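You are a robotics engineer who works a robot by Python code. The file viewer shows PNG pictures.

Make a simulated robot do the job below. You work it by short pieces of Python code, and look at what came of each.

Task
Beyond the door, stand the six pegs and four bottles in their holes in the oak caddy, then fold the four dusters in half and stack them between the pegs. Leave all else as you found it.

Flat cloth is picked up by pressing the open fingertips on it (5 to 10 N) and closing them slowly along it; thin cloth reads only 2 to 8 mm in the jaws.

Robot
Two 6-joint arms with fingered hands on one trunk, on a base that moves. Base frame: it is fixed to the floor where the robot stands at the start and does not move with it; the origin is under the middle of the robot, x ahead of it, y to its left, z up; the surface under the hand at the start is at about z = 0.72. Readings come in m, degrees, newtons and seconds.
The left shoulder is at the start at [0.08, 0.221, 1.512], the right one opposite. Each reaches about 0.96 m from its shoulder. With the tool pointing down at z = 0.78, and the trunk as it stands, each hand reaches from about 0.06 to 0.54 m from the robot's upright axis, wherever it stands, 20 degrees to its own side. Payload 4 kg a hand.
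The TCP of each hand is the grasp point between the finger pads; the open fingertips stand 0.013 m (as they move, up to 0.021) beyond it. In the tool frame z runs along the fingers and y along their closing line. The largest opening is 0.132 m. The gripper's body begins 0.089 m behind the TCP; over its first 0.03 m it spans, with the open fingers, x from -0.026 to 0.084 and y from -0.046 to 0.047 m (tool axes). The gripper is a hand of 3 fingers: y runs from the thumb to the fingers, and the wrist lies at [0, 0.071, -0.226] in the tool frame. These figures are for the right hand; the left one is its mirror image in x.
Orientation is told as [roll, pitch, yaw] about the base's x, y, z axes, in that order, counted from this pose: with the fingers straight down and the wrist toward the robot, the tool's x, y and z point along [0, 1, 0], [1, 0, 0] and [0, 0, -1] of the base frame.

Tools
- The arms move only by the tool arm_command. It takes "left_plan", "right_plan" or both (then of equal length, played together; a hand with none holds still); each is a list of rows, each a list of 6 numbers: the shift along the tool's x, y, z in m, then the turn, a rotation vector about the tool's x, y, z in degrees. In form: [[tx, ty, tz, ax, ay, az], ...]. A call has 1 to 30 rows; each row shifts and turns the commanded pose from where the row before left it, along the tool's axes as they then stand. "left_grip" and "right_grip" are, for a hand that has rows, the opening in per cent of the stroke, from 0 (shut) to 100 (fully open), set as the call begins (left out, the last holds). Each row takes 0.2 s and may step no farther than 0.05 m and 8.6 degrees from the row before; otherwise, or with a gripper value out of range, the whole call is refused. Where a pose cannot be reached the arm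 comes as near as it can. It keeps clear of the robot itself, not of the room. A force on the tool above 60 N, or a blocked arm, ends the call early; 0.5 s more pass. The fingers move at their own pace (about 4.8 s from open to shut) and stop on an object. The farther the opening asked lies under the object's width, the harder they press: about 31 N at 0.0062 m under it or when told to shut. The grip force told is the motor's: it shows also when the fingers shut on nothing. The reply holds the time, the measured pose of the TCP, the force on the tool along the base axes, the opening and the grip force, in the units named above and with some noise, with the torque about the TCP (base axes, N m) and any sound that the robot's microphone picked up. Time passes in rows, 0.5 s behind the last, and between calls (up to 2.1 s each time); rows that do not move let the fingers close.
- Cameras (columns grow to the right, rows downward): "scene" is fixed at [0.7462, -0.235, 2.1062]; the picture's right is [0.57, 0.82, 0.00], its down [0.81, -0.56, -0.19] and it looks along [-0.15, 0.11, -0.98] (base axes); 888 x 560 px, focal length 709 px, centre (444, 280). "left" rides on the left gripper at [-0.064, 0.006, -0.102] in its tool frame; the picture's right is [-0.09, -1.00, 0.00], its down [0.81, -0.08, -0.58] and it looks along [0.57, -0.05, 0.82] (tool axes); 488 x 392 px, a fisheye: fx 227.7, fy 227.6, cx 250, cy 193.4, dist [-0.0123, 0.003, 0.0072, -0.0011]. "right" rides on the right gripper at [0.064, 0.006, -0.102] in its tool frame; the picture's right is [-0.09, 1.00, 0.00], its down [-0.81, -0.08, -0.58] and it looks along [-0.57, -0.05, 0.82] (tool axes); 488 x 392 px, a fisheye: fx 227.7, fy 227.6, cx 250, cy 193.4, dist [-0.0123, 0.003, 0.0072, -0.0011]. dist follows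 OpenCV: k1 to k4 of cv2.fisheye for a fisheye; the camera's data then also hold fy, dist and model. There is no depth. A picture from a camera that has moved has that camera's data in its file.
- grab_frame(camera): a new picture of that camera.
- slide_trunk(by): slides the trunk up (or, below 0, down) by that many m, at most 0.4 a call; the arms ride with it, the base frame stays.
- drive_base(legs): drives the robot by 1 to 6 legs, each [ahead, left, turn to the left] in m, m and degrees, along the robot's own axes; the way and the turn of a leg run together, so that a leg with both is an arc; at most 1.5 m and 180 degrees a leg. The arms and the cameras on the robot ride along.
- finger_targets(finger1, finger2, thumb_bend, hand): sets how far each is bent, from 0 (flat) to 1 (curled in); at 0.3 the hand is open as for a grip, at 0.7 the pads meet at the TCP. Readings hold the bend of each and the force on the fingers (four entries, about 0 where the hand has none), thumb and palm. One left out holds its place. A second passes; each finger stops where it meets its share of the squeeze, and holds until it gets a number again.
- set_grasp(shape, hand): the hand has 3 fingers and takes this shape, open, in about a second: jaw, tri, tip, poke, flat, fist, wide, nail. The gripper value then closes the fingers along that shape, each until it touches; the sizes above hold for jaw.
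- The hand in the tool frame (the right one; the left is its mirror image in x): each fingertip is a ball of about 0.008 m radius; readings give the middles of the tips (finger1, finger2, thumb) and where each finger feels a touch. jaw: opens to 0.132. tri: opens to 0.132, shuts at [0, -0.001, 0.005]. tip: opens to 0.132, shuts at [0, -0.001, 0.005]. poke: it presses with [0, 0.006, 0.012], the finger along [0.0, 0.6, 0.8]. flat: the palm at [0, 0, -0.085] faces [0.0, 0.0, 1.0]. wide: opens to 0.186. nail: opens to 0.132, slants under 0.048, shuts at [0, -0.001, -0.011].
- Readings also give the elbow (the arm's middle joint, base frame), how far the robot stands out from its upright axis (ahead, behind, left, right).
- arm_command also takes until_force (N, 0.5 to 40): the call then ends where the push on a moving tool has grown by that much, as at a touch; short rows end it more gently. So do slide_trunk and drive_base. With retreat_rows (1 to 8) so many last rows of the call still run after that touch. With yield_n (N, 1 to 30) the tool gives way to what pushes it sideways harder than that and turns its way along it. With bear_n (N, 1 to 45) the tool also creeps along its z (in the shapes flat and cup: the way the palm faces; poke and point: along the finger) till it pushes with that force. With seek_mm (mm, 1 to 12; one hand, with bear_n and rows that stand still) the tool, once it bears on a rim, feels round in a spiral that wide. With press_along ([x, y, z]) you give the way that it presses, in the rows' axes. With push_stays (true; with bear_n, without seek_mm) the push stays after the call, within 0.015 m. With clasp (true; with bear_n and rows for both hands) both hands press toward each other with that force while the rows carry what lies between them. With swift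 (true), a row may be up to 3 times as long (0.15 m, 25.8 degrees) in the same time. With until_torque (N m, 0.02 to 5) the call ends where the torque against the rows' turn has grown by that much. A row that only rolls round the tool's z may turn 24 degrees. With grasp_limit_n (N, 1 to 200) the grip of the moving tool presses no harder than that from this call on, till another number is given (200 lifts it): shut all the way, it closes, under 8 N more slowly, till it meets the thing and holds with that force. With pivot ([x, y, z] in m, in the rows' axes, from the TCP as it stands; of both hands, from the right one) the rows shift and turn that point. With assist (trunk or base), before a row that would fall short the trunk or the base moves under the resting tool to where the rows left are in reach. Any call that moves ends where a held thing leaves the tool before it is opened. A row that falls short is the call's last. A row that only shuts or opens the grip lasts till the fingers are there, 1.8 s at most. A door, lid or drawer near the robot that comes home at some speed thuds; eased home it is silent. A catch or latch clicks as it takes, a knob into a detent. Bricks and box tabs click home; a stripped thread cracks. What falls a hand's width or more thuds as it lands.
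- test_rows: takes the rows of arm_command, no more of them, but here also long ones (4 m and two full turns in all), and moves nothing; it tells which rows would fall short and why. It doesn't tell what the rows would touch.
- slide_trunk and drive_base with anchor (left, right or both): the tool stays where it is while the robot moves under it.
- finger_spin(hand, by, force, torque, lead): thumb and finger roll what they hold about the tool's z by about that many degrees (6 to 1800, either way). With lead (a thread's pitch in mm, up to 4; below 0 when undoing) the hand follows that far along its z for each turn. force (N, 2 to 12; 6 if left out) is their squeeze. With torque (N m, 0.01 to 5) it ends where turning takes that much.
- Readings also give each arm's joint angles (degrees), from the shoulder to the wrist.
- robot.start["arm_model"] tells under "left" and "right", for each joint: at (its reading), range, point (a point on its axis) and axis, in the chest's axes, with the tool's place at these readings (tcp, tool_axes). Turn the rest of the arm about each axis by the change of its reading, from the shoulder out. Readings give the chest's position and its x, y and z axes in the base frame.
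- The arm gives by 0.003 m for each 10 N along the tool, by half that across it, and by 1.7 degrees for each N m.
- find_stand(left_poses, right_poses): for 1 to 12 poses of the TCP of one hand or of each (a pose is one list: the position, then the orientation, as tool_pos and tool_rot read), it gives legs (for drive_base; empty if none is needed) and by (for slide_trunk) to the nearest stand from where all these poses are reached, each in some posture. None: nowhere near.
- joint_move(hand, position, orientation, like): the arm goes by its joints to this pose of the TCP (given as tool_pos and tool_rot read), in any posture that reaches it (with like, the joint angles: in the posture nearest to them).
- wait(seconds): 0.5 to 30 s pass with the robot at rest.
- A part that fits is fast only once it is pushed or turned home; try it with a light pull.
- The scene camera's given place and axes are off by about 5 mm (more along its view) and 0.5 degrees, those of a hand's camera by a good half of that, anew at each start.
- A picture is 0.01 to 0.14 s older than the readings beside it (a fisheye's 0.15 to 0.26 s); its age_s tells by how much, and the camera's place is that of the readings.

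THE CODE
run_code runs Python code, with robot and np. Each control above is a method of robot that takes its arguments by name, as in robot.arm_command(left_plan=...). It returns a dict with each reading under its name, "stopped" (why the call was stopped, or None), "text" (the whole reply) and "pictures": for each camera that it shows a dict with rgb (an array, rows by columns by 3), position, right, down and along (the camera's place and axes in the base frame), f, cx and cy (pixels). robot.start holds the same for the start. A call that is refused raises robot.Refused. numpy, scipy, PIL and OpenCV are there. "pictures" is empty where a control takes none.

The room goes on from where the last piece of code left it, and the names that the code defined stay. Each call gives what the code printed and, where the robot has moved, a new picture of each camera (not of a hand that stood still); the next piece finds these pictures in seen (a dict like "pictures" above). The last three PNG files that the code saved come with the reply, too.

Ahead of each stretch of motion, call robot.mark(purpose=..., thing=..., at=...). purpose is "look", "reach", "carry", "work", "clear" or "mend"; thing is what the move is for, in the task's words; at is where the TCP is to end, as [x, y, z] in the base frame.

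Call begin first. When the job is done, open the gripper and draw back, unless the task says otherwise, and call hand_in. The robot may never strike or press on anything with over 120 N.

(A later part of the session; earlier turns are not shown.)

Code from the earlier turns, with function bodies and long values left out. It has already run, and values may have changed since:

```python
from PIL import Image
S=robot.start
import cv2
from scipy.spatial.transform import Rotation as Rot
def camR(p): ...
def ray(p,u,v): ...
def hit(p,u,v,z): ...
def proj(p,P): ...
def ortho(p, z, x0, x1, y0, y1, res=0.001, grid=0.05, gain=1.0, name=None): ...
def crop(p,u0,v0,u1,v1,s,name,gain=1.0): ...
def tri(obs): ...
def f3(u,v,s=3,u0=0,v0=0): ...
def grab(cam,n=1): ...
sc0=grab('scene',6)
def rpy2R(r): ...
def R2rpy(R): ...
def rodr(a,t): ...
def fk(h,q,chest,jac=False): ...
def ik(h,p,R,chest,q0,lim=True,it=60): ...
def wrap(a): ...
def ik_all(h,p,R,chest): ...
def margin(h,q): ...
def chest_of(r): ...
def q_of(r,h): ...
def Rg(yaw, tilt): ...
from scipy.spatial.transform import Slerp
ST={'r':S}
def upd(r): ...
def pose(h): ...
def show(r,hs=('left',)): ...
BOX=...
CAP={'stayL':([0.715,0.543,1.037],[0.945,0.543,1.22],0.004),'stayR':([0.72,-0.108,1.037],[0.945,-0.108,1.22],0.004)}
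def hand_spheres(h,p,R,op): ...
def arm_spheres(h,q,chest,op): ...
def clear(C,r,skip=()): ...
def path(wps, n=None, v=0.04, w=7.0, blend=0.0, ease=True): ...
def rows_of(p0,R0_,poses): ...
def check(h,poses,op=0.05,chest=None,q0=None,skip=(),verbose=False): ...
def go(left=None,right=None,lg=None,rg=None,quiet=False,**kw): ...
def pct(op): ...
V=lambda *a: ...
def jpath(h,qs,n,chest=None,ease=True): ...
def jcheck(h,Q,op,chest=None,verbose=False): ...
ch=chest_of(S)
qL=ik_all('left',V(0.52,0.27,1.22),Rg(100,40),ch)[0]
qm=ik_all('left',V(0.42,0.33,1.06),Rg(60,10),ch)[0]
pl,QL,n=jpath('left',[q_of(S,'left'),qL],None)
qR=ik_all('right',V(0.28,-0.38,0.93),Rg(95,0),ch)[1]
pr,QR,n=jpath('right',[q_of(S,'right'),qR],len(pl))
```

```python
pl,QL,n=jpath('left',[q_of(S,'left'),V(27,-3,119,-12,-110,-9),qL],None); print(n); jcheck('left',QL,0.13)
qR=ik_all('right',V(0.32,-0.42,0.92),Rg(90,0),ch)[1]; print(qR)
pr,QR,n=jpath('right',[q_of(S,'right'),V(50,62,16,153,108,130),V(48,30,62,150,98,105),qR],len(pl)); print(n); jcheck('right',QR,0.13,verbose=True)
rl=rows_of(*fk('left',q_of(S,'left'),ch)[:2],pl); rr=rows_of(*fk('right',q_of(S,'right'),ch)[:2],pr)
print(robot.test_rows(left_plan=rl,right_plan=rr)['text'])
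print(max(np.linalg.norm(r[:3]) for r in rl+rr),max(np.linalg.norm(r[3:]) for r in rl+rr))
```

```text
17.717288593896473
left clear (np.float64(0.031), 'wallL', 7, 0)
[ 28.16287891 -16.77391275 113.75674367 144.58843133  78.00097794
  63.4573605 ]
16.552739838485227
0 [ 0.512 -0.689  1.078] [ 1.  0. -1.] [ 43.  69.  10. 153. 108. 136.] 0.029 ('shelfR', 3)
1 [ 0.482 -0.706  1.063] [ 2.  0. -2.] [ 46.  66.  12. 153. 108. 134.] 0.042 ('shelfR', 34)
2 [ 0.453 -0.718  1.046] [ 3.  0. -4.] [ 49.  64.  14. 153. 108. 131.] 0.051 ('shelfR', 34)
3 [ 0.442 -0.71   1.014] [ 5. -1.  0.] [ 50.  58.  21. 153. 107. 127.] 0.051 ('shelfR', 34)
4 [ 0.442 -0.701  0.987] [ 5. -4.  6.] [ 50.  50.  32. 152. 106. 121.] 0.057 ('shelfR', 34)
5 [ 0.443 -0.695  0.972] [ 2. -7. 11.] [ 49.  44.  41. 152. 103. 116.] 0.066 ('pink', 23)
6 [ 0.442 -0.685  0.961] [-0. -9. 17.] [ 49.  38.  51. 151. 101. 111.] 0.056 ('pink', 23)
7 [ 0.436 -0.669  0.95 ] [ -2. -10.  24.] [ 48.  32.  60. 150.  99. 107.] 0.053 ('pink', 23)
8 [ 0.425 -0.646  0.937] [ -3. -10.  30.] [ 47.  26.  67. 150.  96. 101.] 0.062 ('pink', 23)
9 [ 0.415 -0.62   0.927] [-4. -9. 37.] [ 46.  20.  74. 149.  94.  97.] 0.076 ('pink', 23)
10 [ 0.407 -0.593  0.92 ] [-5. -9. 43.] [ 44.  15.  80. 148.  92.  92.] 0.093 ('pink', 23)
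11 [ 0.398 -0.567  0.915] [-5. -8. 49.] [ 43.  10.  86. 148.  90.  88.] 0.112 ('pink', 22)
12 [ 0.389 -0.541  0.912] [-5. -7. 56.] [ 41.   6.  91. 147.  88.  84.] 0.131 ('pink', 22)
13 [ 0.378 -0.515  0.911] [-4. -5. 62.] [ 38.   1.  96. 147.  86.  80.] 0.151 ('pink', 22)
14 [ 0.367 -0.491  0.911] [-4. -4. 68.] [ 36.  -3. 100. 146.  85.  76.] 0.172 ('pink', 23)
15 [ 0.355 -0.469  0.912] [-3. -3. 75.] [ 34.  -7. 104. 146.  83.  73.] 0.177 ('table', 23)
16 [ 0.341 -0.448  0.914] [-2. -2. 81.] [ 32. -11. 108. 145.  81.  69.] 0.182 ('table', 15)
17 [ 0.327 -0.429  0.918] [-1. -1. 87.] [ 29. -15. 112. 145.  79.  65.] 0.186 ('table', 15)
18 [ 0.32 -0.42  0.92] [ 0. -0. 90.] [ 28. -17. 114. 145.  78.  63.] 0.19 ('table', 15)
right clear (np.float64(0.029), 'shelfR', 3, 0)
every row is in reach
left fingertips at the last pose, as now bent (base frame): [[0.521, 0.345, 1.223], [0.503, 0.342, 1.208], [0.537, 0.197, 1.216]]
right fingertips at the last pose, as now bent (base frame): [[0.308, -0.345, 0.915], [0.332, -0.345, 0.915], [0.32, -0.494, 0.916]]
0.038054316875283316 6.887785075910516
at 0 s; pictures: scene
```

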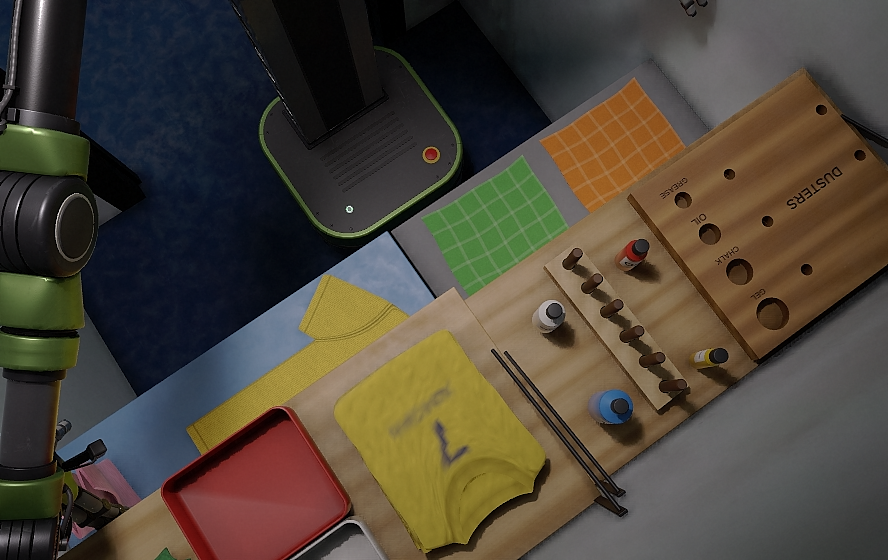

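```python
robot.mark(purpose='reach',thing='first peg',at=[0.52,0.27,1.22])
r=upd(robot.arm_command(left_plan=rl,right_plan=rr,left_grip=pct(0.036),right_grip=pct(0.06)))
print(r['text'])
L1=grab('left',4)
crop(L1,0,0,488,392,3,'c1.png',1.2)
```

```text
t: 5.0
left_tool_pos: [0.5216, 0.2706, 1.2191]
left_tool_rot: [-39.9, -0.3, 99.9]
left_force: [2.0, 1.0, 2.3]
left_moment: [-0.01, 0.4, -0.11]
left_opening: 0.0371
left_finger_force: 0.2
left_shape: jaw
left_bend: [0.6, 0.6, 0.59]
left_finger forces: [0.0, 0.1, 0.0, 0.1, 0.0, 0.0]
left_fingertips: [[-0.0116, 0.0262, 0.0057], [0.0118, 0.0263, 0.0043], [-0.0004, -0.0266, 0.0038]]
left_joint angles: [18.2, 4.4, 0.0, 139.2, 46.5, -103.9, 95.0]
left_elbow: [0.143, 0.242, 1.141]
right_tool_pos: [0.3205, -0.4196, 0.9195]
right_tool_rot: [0.2, 0.0, 90.0]
right_force: [0.3, -0.3, 0.2]
right_moment: [0.06, 0.03, -0.02]
right_opening: 0.0597
right_finger_force: 0.1
right_shape: jaw
right_bend: [0.52, 0.52, 0.52]
right_finger forces: [0.1, 0.0, 0.0, 0.0, 0.1, 0.0]
right_fingertips: [[0.0124, 0.038, 0.0049], [-0.0116, 0.0385, 0.0051], [0.0001, -0.0391, 0.004]]
right_joint angles: [28.1, -16.8, 0.0, 113.8, 144.6, 78.2, 63.4]
right_elbow: [0.016, -0.187, 1.142]
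left joints allow a turn about the tool's z of: [10.0, -80.0]
right joints allow a turn about the tool's z of: [50.0, -30.0]
trunk travel left (down, up): [-0.764, 0.076]
robot x, y, heading: [0.0009, 0.0022, -0.2]
stands out: [0.54, 0.29, 0.37, 0.49]
chest position: [0.002, 0.0, 1.5115]
chest axes: [[1.0, 0.0, -0.0014], [0.0, 1.0, 0.0], [0.0014, 0.0, 1.0]]
at 5 s; pictures: scene, right, left, c1.png
```

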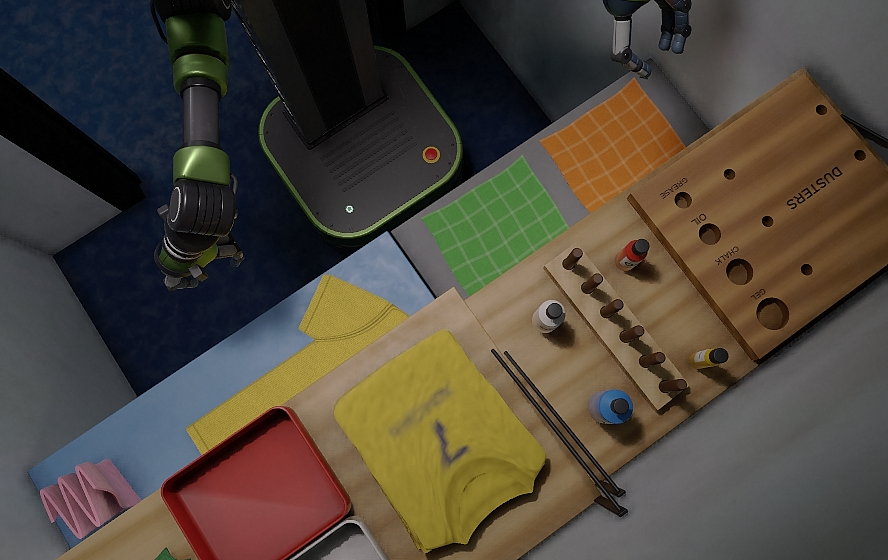

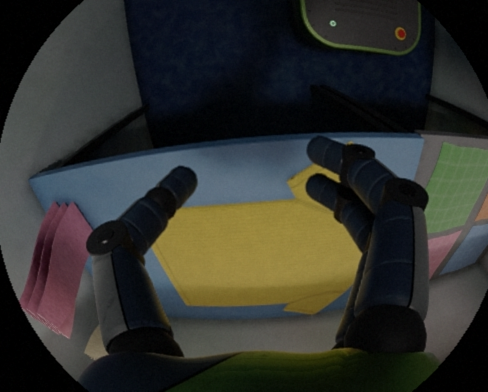

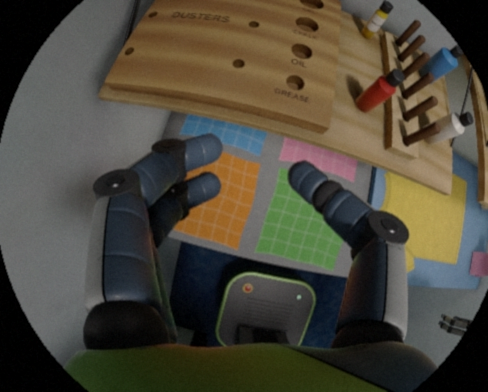

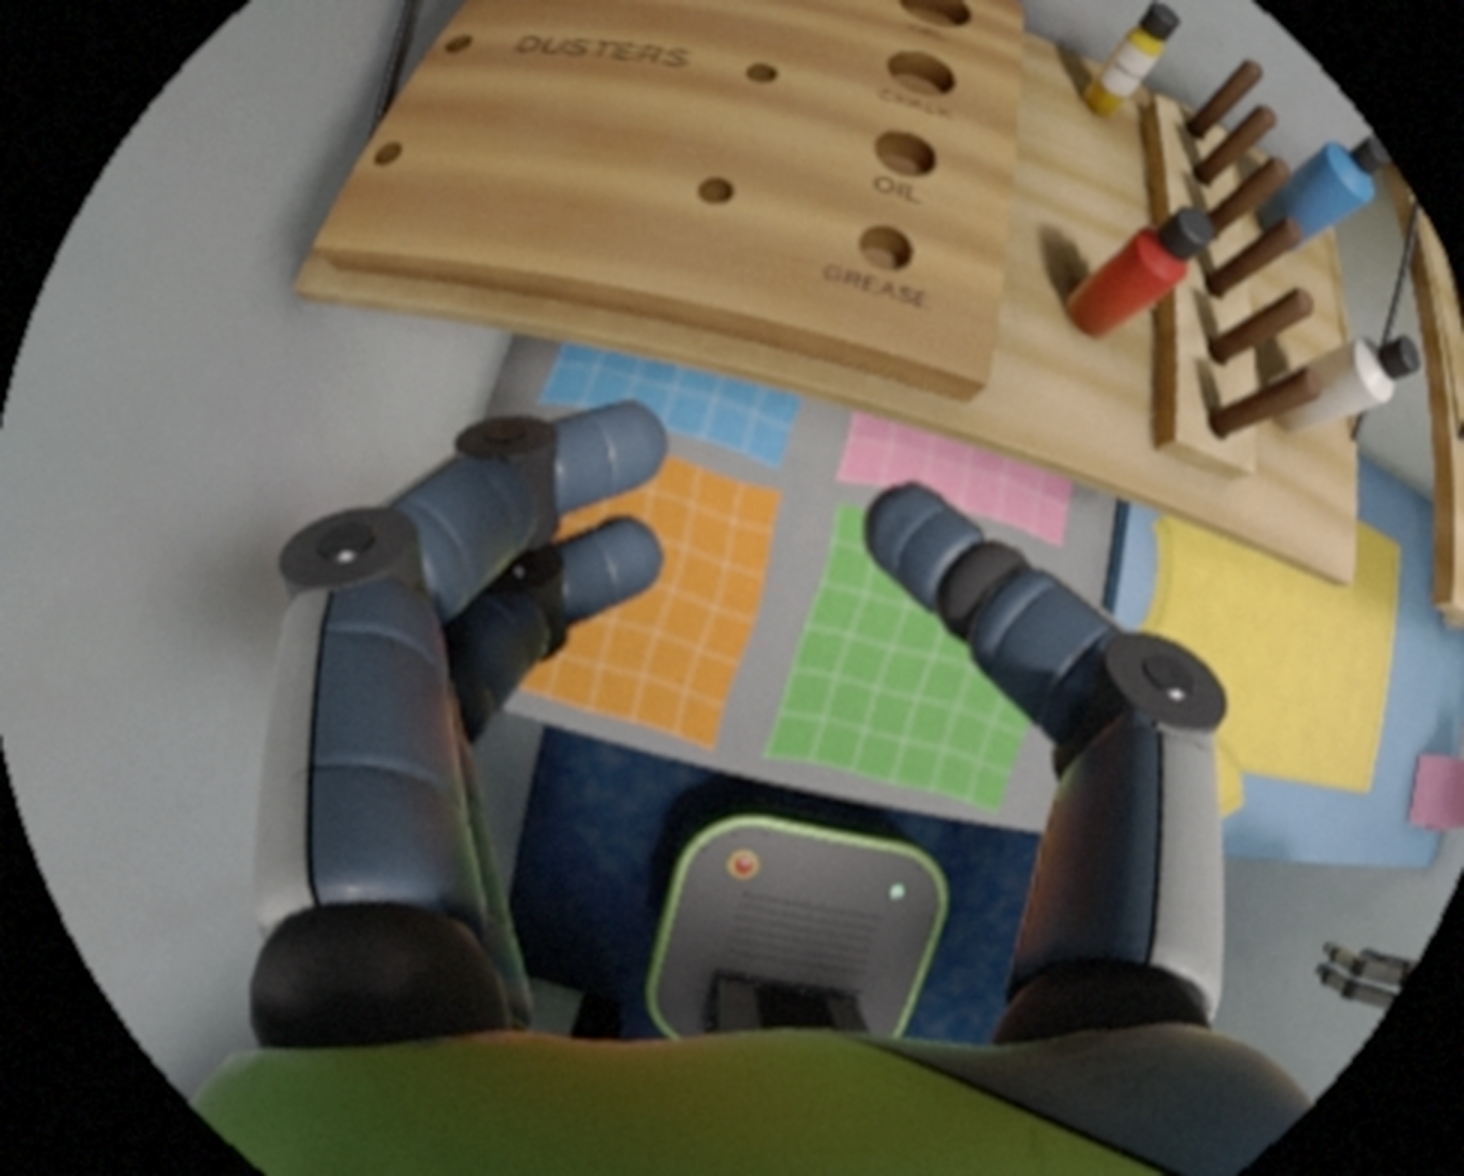

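```python
R1=grab('right',4)
def toolcam(p,h='left',r=None):
    r=r or ST['r']; P=np.array(r[h+'_tool_pos']); R=rpy2R(r[h+'_tool_rot']); q=dict(p)
    q['position']=R.T@(np.array(p['position'])-P)
    for k in('right','down','along'): q[k]=R.T@np.array(p[k])
    return q
tc=toolcam(L1); print({k:np.round(tc[k],4) for k in('position','right','down','along')})
def hitx(p,u,v,x,ax=0):
    d=ray(p,u,v);o=np.array(p['position']);return o+d*(x-o[ax])/d[ax]
for n,(u,v),x in (('f knuckle',(345,555),-0.026),('f knuckle out',(280,560),-0.026),('f dist joint',(508,437),-0.024),('f base',(370,985),-0.026),('t knuckle',(1175,690),-0.014),('t knuckle out',(1225,700),-0.014),('t dist',(985,585),-0.009)):
    print(n,hitx(tc,*f3(u,v),x).round(4))
print('tips proj',(proj(tc,np.array(ST['r']['left_fingertips']))+.5)*3)
def s4(u,v): return f3(u,v,4,520,40)
def s6(u,v): return f3(u,v,6,520,220)
for n,a,b in (('hL0',s4(1205,279),(388,153)),('hL1',s4(1360,461),(458,43)),('hR0',s4(837,537),(715,190)),('hR1',s4(990,725),(761,73)),
  ('grease',s4(653,640),(885,247)),('oil',s4(759,776),(905,153)),('chalk',s4(878,927),(921,74)),
  ('caddy nr top',s4(443,614),(985,383)),('caddy nr bot',s4(428,637),(974,398)),('holder nl top',s6(315,155),(1172,440)),('holder nr top',s6(150,272),(1256,468)),
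  ('peg0 top',s6(347,198),(1316,381)),('peg1 top',s6(468,350),(1304,299)),('peg2 top',s6(592,505),(1293,229)),('peg5 top',s6(972,985),(1256,67)),
  ('red top',s6(731,156),(1197,222)),('white top',s6(209,541),(1409,353)),('yellow top',s6(1207,812),(1163,14))):
    X,e=tri([(sc0,*a),(L1,*f3(*b))]); print(n,X.round(4),e)
crop(R1,200,0,488,200,5,'c1.png',3)
crop(L1,80,0,200,120,8,'c2.png',1.4)
```

```text
{'position': array([-0.0631,  0.0062, -0.1022]), 'right': array([-9.420e-02, -9.956e-01,  5.000e-04]), 'down': array([ 0.8154, -0.0775, -0.5735]), 'along': array([ 0.571 , -0.0537,  0.8192])}
f knuckle [-0.026   0.0449 -0.05  ]
f knuckle out [-0.026   0.0526 -0.0519]
f dist joint [-0.024   0.0376 -0.0148]
f base [-0.026   0.024  -0.0913]
t knuckle [-0.014  -0.0531 -0.0488]
t knuckle out [-0.014  -0.0614 -0.0507]
t dist [-0.009  -0.0347 -0.0209]
tips proj [[610.47282607 459.229644  ]
 [610.34468377 573.26123019]
 [896.07585031 542.94321711]]
hL0 [0.6947 0.5003 1.0843] [array([-1.3,  1.2]), array([-1.5, -0.4])]
hL1 [0.7845 0.503  1.0817] [array([-1.4,  1.2]), array([-1.3, -0.4])]
hR0 [0.6954 0.3232 1.0816] [array([ 0.2, -0.1]), array([0.1, 0.1])]
hR1 [0.7851 0.3243 1.0793] [array([-0.6,  0.2]), array([-0.4, -0.3])]
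grease [0.6882 0.2423 1.0792] [array([ 0.6, -0.1]), array([0.3, 0.5])]
oil [0.752  0.2423 1.0782] [array([ 0.2, -0.1]), array([0.1, 0.1])]
chalk [0.8218 0.2426 1.0766] [array([-0.5,  0.1]), array([-0.3, -0.3])]
caddy nr top [0.6361 0.1855 1.0758] [array([1.4, 0.2]), array([0.7, 1.5])]
caddy nr bot [0.6376 0.1832 1.055 ] [array([1.1, 0.2]), array([0.5, 1.1])]
holder nl top [0.6515 0.0698 1.0586] [array([2.2, 0.8]), array([0.7, 2.2])]
holder nr top [0.6529 0.0148 1.068 ] [array([1.8, 0.8]), array([0.5, 1.8])]
peg0 top [0.6698 0.0447 1.1413] [array([0.9, 0.3]), array([0.3, 0.9])]
peg1 top [0.7144 0.0469 1.1396] [array([0.9, 0.2]), array([0.3, 0.8])]
peg2 top [0.759  0.0482 1.1393] [array([0.3, 0. ]), array([0.1, 0.2])]
peg5 top [0.8937 0.0514 1.1404] [array([-0.7, -0. ]), array([-0.3, -0.4])]
red top [0.7125 0.1221 1.1486] [array([1.1, 0.1]), array([0.5, 1. ])]
white top [ 0.7171 -0.0312  1.15  ] [array([0.9, 0.3]), array([0.3, 0.8])]
yellow top [0.8933 0.1194 1.1403] [array([-0.7,  0. ]), array([-0.3, -0.4])]
at 5 s; pictures: c1.png, c2.png
```

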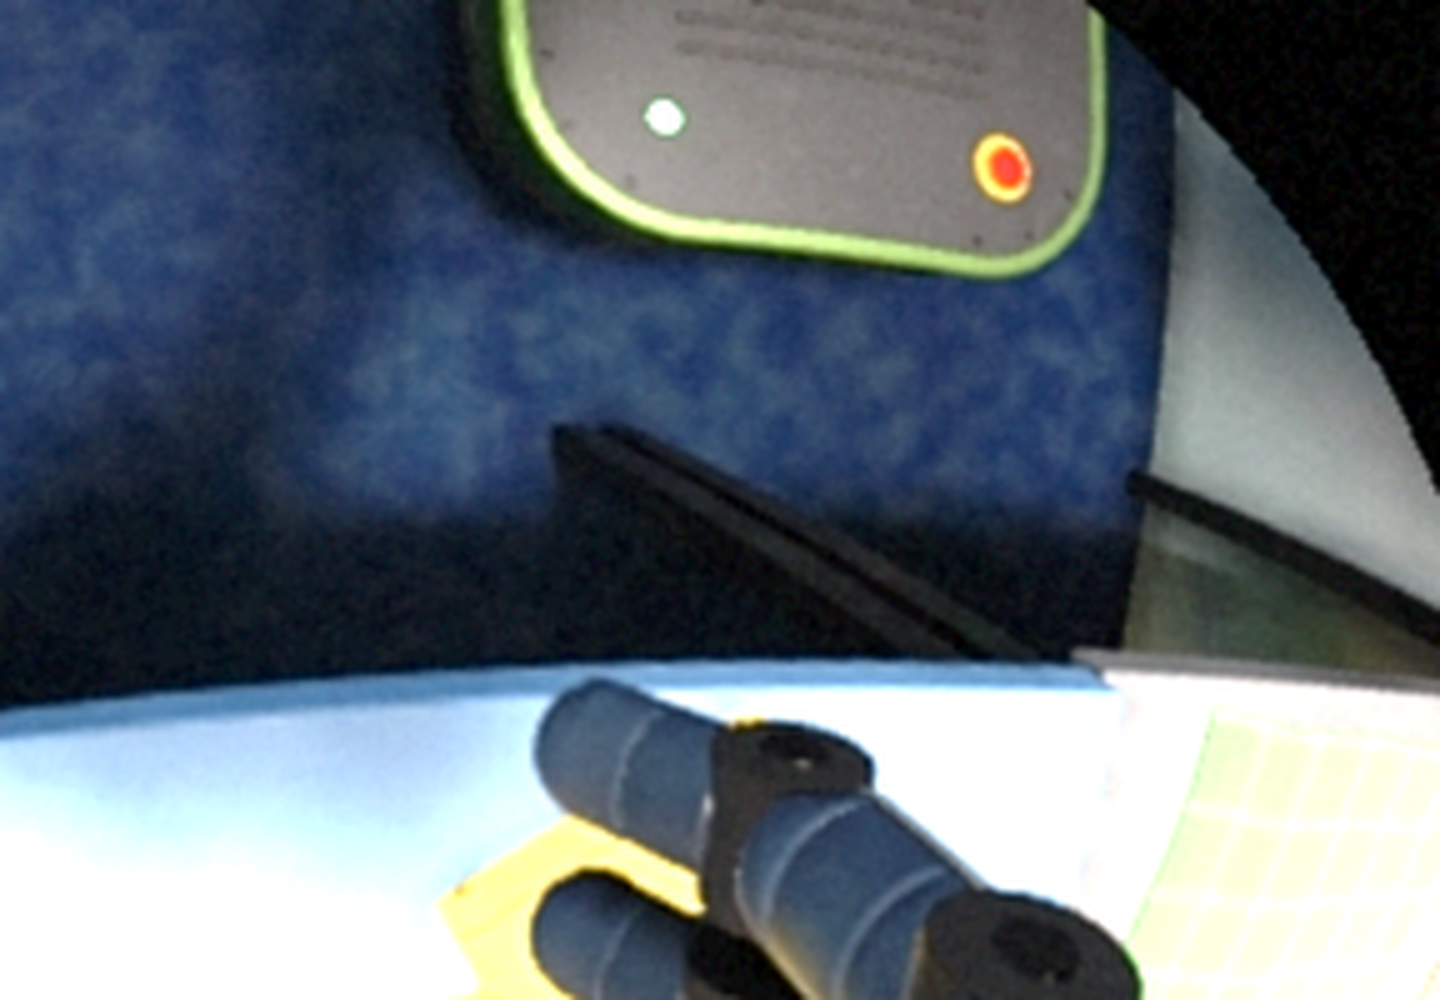

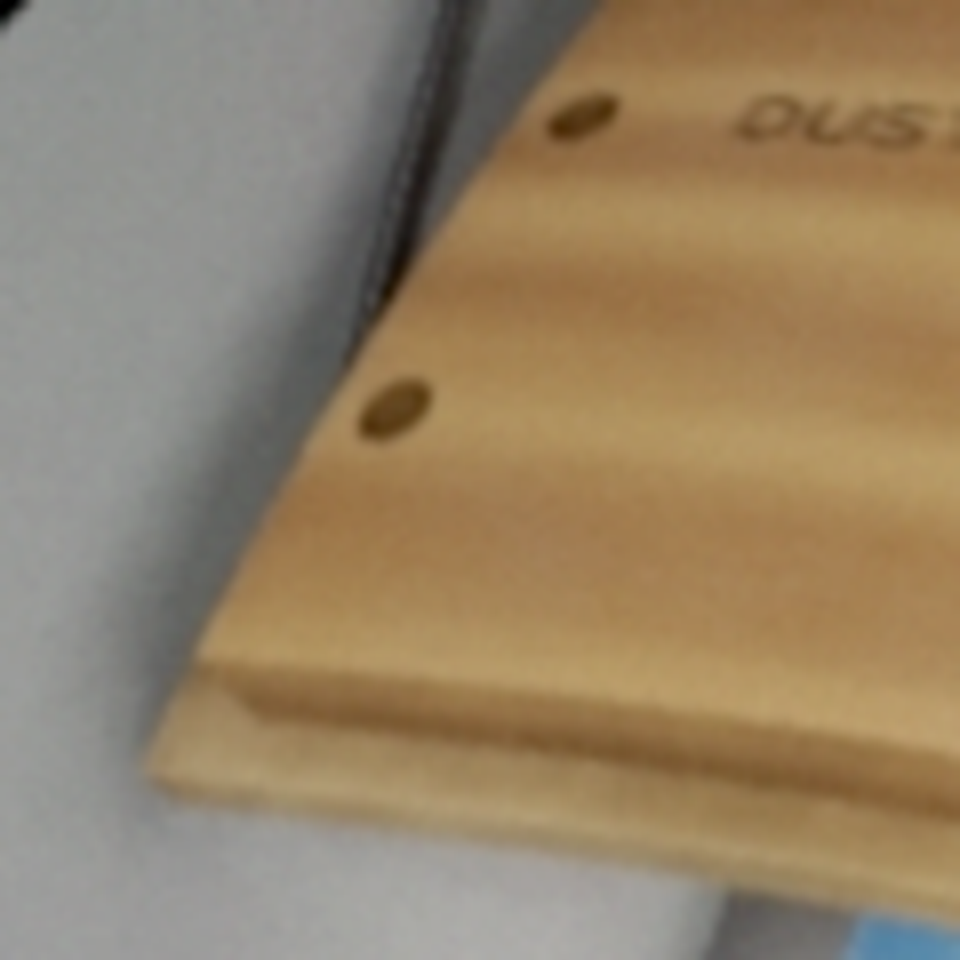

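```python
robot.mark(purpose='reach',thing='first peg',at=[0.607,0.27,1.22])
L1r=ST['r']
r=upd(robot.drive_base(legs=[[0.085,0.0,0.0]]))
show(r,('left','right')); print(r['robot x, y, heading'],r['chest position'],r['chest axes'],r['stands out'])
L2=grab('left',5); L2r=r
sc1=grab('scene',3)
crop(L2,0,0,488,392,3,'c1.png',1.2)
```

```text
t=7.1 stop=None
 left: p=[0.6044, 0.2698, 1.22] rot=[-40.0, -0.2, 99.8] F=[1.9, 0.9, 1.6] open=0.0371 gf=0.0 q=[18.0, 4.0, 139.0, 47.0, -104.0, 95.0]
 right: p=[0.4021, -0.4197, 0.9203] rot=[0.1, 0.0, 89.9] F=[0.2, 0.2, -0.1] open=0.0597 gf=0.0 q=[28.0, -17.0, 114.0, 145.0, 78.0, 63.0]
[0.0845, 0.0014, -0.2] [0.0843, 0.0001, 1.5115] [[1.0, -0.0019, 0.0004], [0.0019, 1.0, -0.0001], [-0.0003, 0.0001, 1.0]] [0.54, 0.29, 0.37, 0.49]
at 7 s; pictures: scene, right, left, c1.png
```

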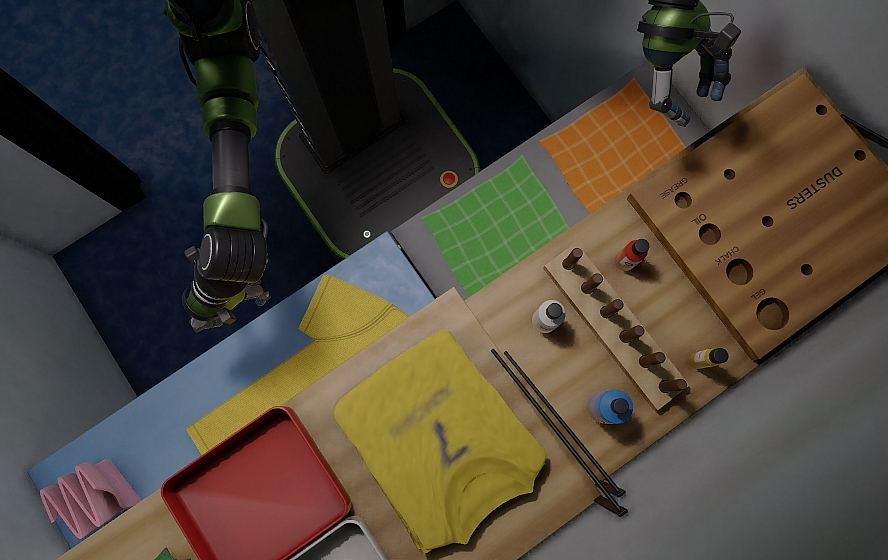

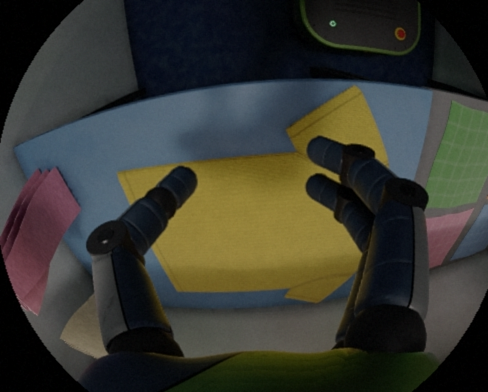

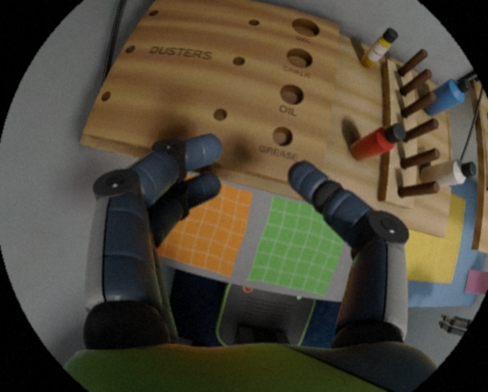

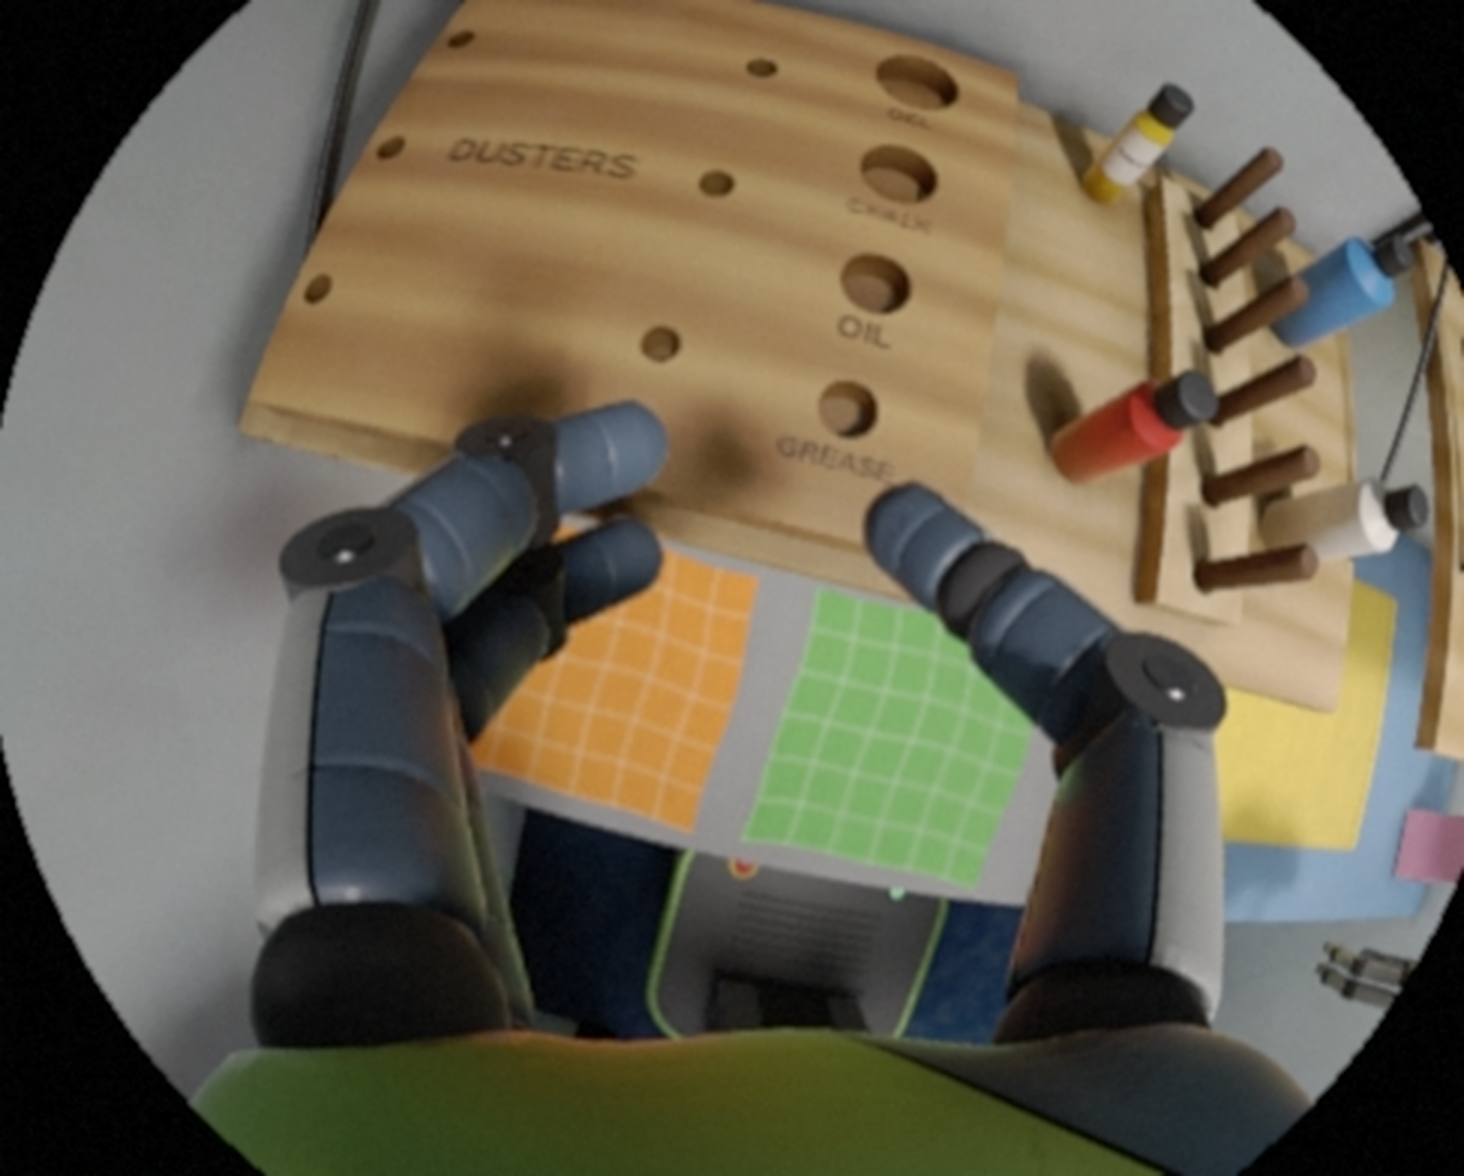

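```python
def hand_spheres(h,p,R,op):
    sx=1 if h=='right' else -1; L=[]
    yt=op/2+0.008
    for x,sy in((0.012,1),(-0.012,1),(0,-1)):
        yk=(0.043 if sy>0 else 0.047)+0.2*op
        a=np.array([x*1.1,sy*0.03,-0.091]);k=np.array([x*1.1,sy*yk,-0.05]);d=np.array([x,sy*(0.024+0.42*op),-0.015]);t=np.array([x,sy*yt,0.005])
        for s in(0,.33,.66): L.append((a+(k-a)*s,0.013))
        L+=[(k,0.013),((k+d)/2,0.011),(d,0.010),((d+t)/2,0.0085),(t,0.008)]
    for y in(-0.02,0,0.02):
        for z in(-0.11,-0.135): L.append((np.array([0,y,z]),0.031))
    L+= [(np.array([sx*0.064,0.006,-0.104]),0.024),(np.array([sx*0.04,0.006,-0.11]),0.02),(np.array([0,0.025,-0.172]),0.045),(np.array([0,0.048,-0.2]),0.045),(np.array([0,0.071,-0.226]),0.055)]
    return np.array([p+R@c for c,_ in L]),np.array([r for _,r in L])
BOX.update({'shelf':([0.625,-0.11,1.03],[0.95,0.55,1.056]),'caddy':([0.635,0.183,1.05],[0.94,0.525,1.079]),'wallL':([-0.4,0.548,0],[1.1,0.8,2.5]),'wallF':([0.94,-1,0],[1.2,0.6,2.5])})
CAP.update({'stayL':([0.715,0.532,1.056],[0.94,0.532,1.235],0.004),'stayR':([0.72,-0.108,1.056],[0.94,-0.108,1.235],0.004),
 'red':([0.7125,0.122,1.06],[0.7125,0.122,1.135],0.016),'white':([0.717,-0.031,1.06],[0.717,-0.031,1.132],0.02),'yellow':([0.893,0.119,1.06],[0.893,0.119,1.13],0.013),'blue':([0.868,-0.037,1.06],[0.868,-0.037,1.13],0.024)})
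pl=path([pose('left'),(V(0.635,0.13,1.215),Rg(94,40)),(V(0.652,0.046,1.175),Rg(90,40))],blend=1.5,v=0.035)
check('left',pl,0.037)
robot.mark(purpose='reach',thing='first peg',at=[0.652,0.046,1.175])
go(left=pl)
L3=grab('left',5); L3r=ST['r']; sc3=grab('scene',3)
crop(L3,0,0,488,392,3,'c1.png',1.2)
crop(sc3,480,120,720,340,5,'c2.png',1.5)
```

```text
left: n=8 ik_err=0.0000 jmargin=8 maxjstep=6 clear=(np.float64(0.056), 'red', 15, 6) qend=[-17.   7. 125.  28. -85. 102.]
t=9.2 stop=None
 left: p=[0.6539, 0.0453, 1.1741] rot=[-39.8, -0.2, 90.1] F=[0.9, 1.2, 2.4] open=0.0371 gf=0.1 q=[-17.0, 7.0, 126.0, 28.0, -85.0, 102.0]
at 9 s; pictures: scene, left, c1.png, c2.png
```

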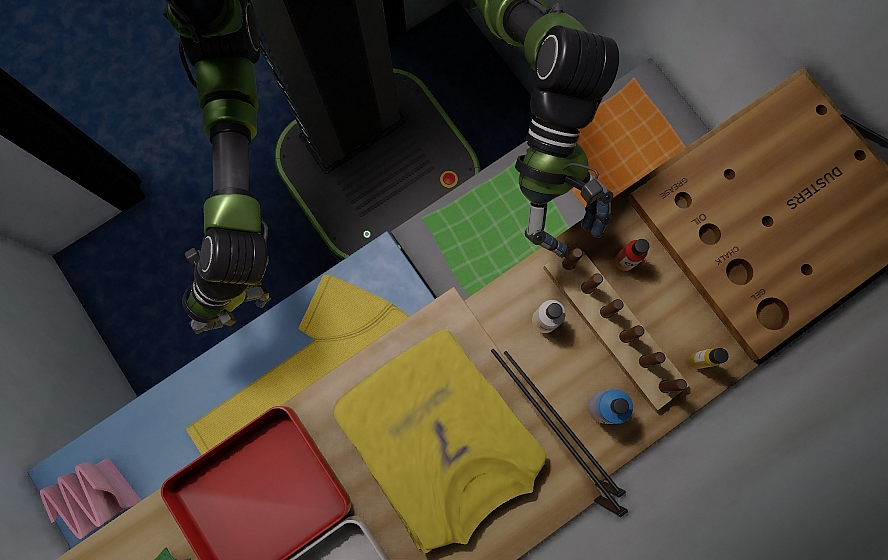

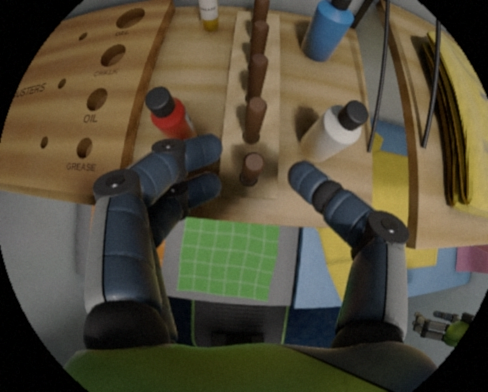

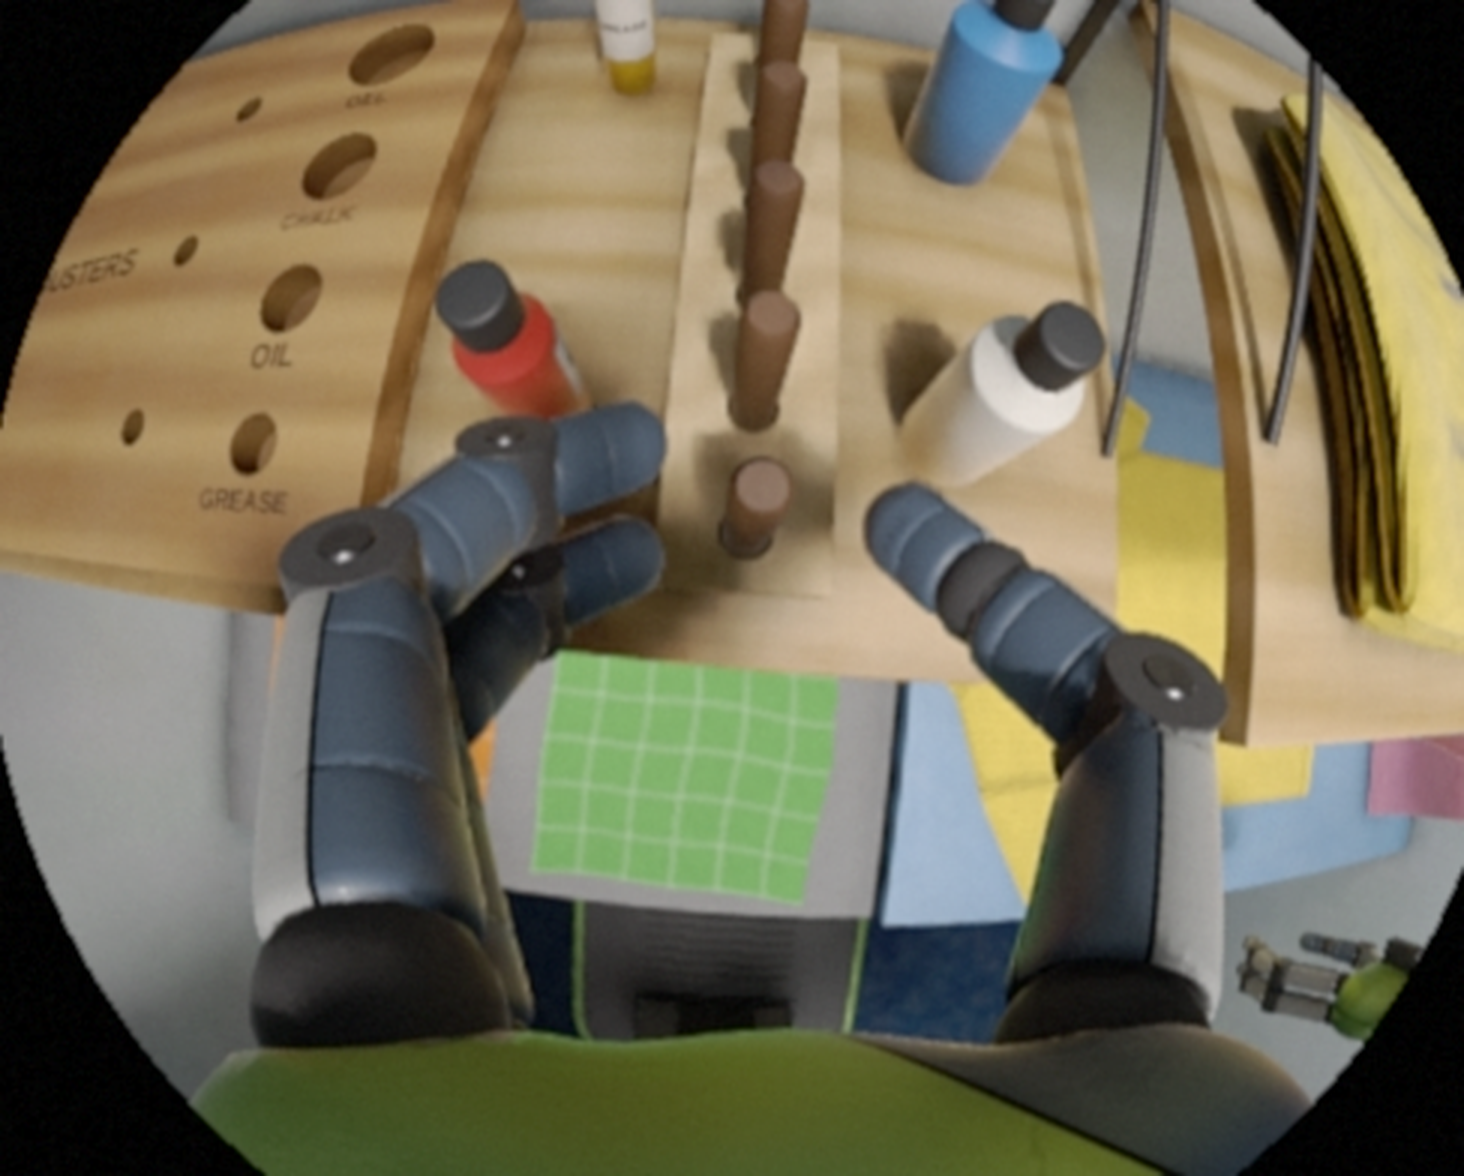

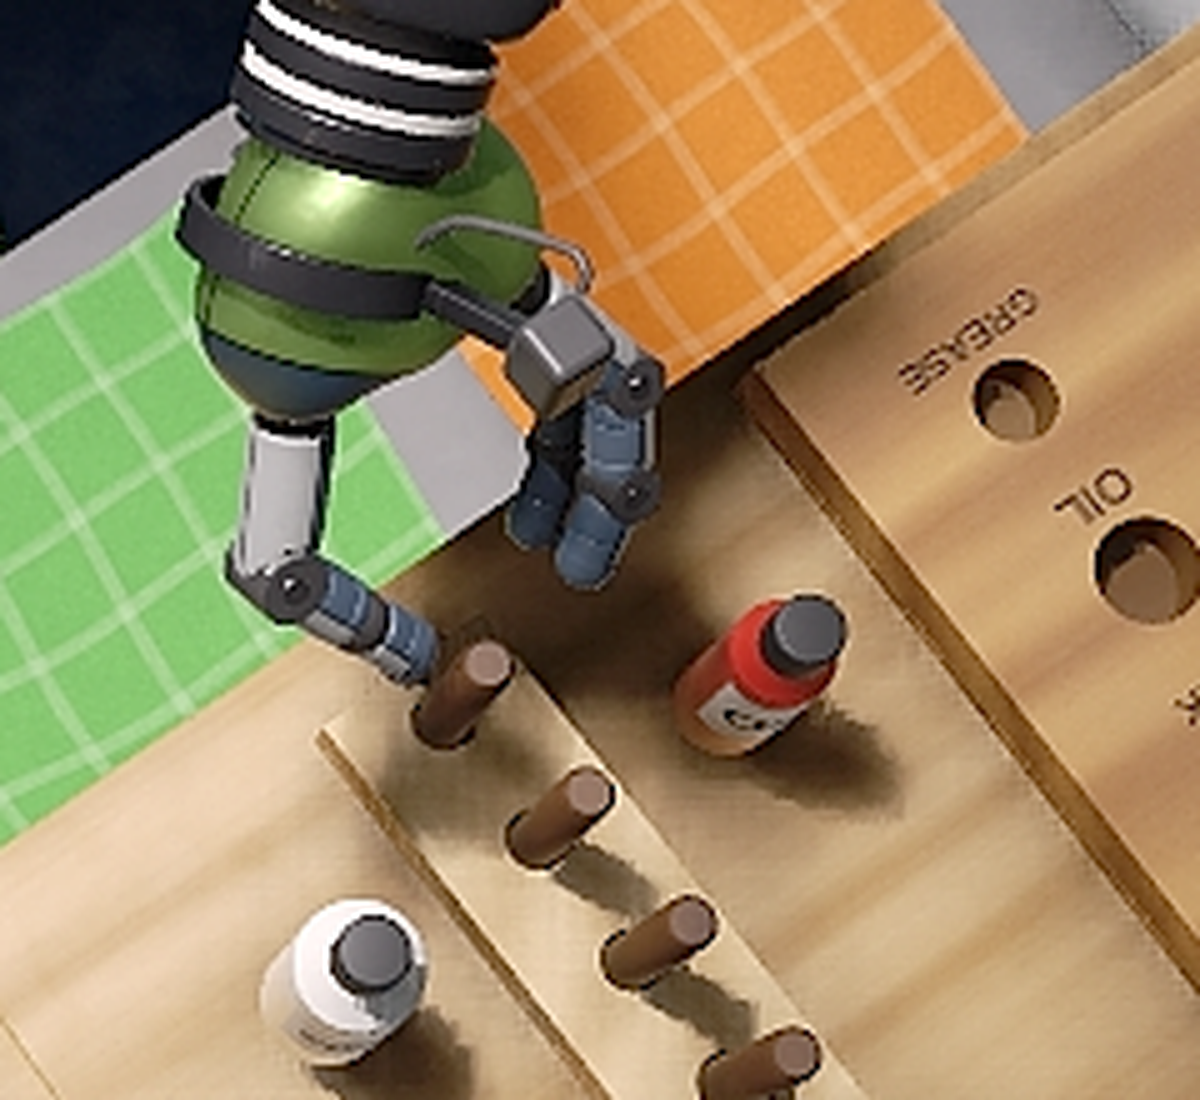

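```python
for i in range(6):
    r=robot.grab_frame(camera='left'); p=r['pictures']['left']
    print(r.get('t'),r.get('left_tool_pos'),r.get('left_tool_rot'),p['position'],p['along'])
print(r.keys())
for P,rr in((L1,L1r),(L2,L2r),(L3,L3r)):
    t=toolcam(P,r=rr); print({k:np.round(t[k],4).tolist() for k in('position','along','right')})
```

```text
None None None [0.637  0.0509 1.2931] [ 0.0858 -0.0496 -0.9951]
None None None [0.637  0.0509 1.2931] [ 0.0858 -0.0496 -0.9951]
None None None [0.637  0.0509 1.2931] [ 0.0858 -0.0496 -0.9951]
None None None [0.637  0.0509 1.2931] [ 0.0858 -0.0496 -0.9951]
None None None [0.637  0.0509 1.2931] [ 0.0858 -0.0496 -0.9951]
None None None [0.637  0.0509 1.2931] [ 0.0858 -0.0496 -0.9951]
dict_keys(['stopped', 'text', 'taken', 'pictures'])
{'position': [-0.0631, 0.0062, -0.1022], 'along': [0.571, -0.0537, 0.8192], 'right': [-0.0942, -0.9956, 0.0005]}
{'position': [-0.0631, 0.006, -0.1021], 'along': [0.5712, -0.0523, 0.8191], 'right': [-0.0935, -0.9956, 0.0016]}
{'position': [-0.0632, 0.006, -0.1022], 'along': [0.571, -0.0532, 0.8192], 'right': [-0.0939, -0.9955, 0.0008]}
at 9 s; pictures: none, as the robot has not moved
```

```python
from scipy.ndimage import map_coordinates, gaussian_filter
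def samp(p,uv):
    if '_f' not in p: p['_f']=np.log(p['rgb'].astype(float)+12)
    return np.stack([map_coordinates(p['_f'][...,c],[uv[...,1],uv[...,0]],order=3 if False else 1,mode='nearest') for c in range(3)],-1)
def fitcirc(p,c,r,sign=1,search=0.004,rr=0.0015,step=0.0004):
    # sign=+1: darker inside; returns centre, radius, score
    ang=np.linspace(0,2*np.pi,48,endpoint=False); U=np.stack([np.cos(ang),np.sin(ang),0*ang],-1)
    c=np.array(c,float); px=np.linalg.norm(c-np.array(p['position']))/p['f']; d=0.7*px
    def score(cs,rs):
        a=samp(p,proj(p,cs[:,None,:]+U[None]*(rs[:,None,None]+d))); b=samp(p,proj(p,cs[:,None,:]+U[None]*(rs[:,None,None]-d)))
        g=(a-b).mean(-1)*sign if sign else np.linalg.norm(a-b,axis=-1)
        return (np.sign(g)*np.sqrt(np.abs(g))).mean(1)
    for s,q,st in((search,rr,step),(step*1.5,step*1.5 if rr else 0,step/4)):
        g=np.arange(-s,s+1e-9,st); gr=np.arange(-q,q+1e-9,st) if q else np.array([0.])
        X,Y,Z=np.meshgrid(g,g,gr,indexing='ij'); cs=c+np.stack([X.ravel(),Y.ravel(),0*X.ravel()],-1); rs=r+Z.ravel()
        sc_=score(cs,rs); i=sc_.argmax(); c=cs[i]; r=rs[i]
    return c,r,sc_[i]
def overlay(p,circs,name,s=3,box=None,gain=1.3,segs=()):
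    u0,v0,u1,v1=box or (0,0,p['rgb'].shape[1],p['rgb'].shape[0])
    im=np.clip(255*(p['rgb'][v0:v1,u0:u1]/255.*gain)**0.8,0,255).astype(np.uint8)
    im=cv2.resize(im,None,fx=s,fy=s,interpolation=cv2.INTER_CUBIC)
    ang=np.linspace(0,2*np.pi,24,endpoint=False)
    def dots(P,col):
        for u,v in proj(p,P):
            if np.isfinite(u) and abs(u)<5000 and abs(v)<5000: cv2.circle(im,(int(round((u-u0+.5)*s-.5)),int(round((v-v0+.5)*s-.5))),1,col,-1)
    for c,r in circs: dots(np.array(c)+r*np.stack([np.cos(ang),np.sin(ang),0*ang],-1),(0,255,0))
    for P in segs: dots(np.array(P),(255,0,255))
    Image.fromarray(im).save(name)
views={'sc':sc0,'L1':L1,'L2':L2,'L3':L3}
G={'hL0':(1.079,.0085,1,dict(sc=s4(1205,279),L1=f3(388,153),L2=f3(318,289))),
 'hL1':(1.079,.0085,1,dict(sc=s4(1360,461),L1=f3(458,43),L2=f3(391,147))),
 'hL2':(1.079,.0085,1,dict(L2=f3(461,38))),
 'hR0':(1.079,.0085,1,dict(sc=s4(837,537),L1=f3(715,190),L2=f3(660,343),L3=f3(133,427))),
 'hR1':(1.079,.0085,1,dict(sc=s4(990,725),L1=f3(761,73),L2=f3(716,183),L3=f3(186,251))),
 'hR2':(1.079,.0085,1,dict(sc=s4(1146,918),L2=f3(761,68),L3=f3(249,109))),
 'grease':(1.079,.013,1,dict(sc=s4(653,640),L1=f3(885,247),L2=f3(848,408),L3=f3(253,444))),
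 'oil':(1.079,.0165,1,dict(sc=s4(759,776),L1=f3(905,153),L2=f3(875,284),L3=f3(291,298))),
 'chalk':(1.079,.02,1,dict(sc=s4(878,927),L1=f3(921,74),L2=f3(898,174),L3=f3(339,167))),
 'gel':(1.079,.024,1,dict(sc=s4(1011,1095),L2=f3(916,82),L3=f3(391,55)))}
OBS={}
for n,(z,rad,sg,o) in G.items():
    s=n
    for vn,uv in o.items():
        c,r_,q=fitcirc(views[vn],hit(views[vn],*uv,z),rad,sg,search=0.002); OBS[(n,vn)]=proj(views[vn],c); s+=f' | {vn} {c[:2].round(4)} r={r_*1000:.1f} q={q:.2f}'
    print(s)
crop(L3,130,70,390,200,5,'c1.png',1.3)
crop(sc0,540,230,700,410,8,'c2.png',1.5)
```

```text
hL0 | sc [0.6941 0.5072] r=8.6 q=1.21 | L1 [0.6977 0.5017] r=7.6 q=0.66 | L2 [0.6978 0.502 ] r=7.6 q=0.69
hL1 | sc [0.7843 0.5079] r=8.6 q=1.15 | L1 [0.7857 0.5017] r=7.6 q=0.61 | L2 [0.786  0.5018] r=7.6 q=0.65
hL2 | L2 [0.8742 0.5017] r=7.4 q=0.64
hR0 | sc [0.6952 0.3246] r=8.7 q=1.19 | L1 [0.6972 0.3236] r=7.5 q=0.71 | L2 [0.6974 0.3239] r=7.8 q=0.68 | L3 [0.7019 0.3162] r=7.7 q=0.69
hR1 | sc [0.7855 0.3252] r=8.6 q=1.23 | L1 [0.7851 0.3235] r=7.4 q=0.68 | L2 [0.7857 0.3237] r=7.6 q=0.69 | L3 [0.7892 0.3155] r=7.5 q=0.65
hR2 | sc [0.8756 0.326 ] r=8.5 q=1.22 | L2 [0.8738 0.3235] r=7.4 q=0.67 | L3 [0.8769 0.3152] r=7.5 q=0.60
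grease | sc [0.6878 0.2413] r=13.0 q=1.09 | L1 [0.6888 0.2427] r=11.9 q=0.65 | L2 [0.6895 0.2429] r=12.1 q=0.69 | L3 [0.6933 0.2354] r=12.1 q=0.65
oil | sc [0.7519 0.2418] r=16.5 q=1.12 | L1 [0.7515 0.2428] r=15.1 q=0.69 | L2 [0.7521 0.2428] r=15.3 q=0.71 | L3 [0.7555 0.2349] r=15.4 q=0.67
chalk | sc [0.822  0.2423] r=20.0 q=1.11 | L1 [0.8197 0.2427] r=18.6 q=0.61 | L2 [0.8203 0.2426] r=18.7 q=0.63 | L3 [0.8235 0.2343] r=18.8 q=0.62
gel | sc [0.8982 0.2429] r=24.0 q=1.06 | L2 [0.8954 0.2424] r=22.5 q=0.61 | L3 [0.8978 0.2338] r=22.5 q=0.58
at 9 s; pictures: c1.png, c2.png
```

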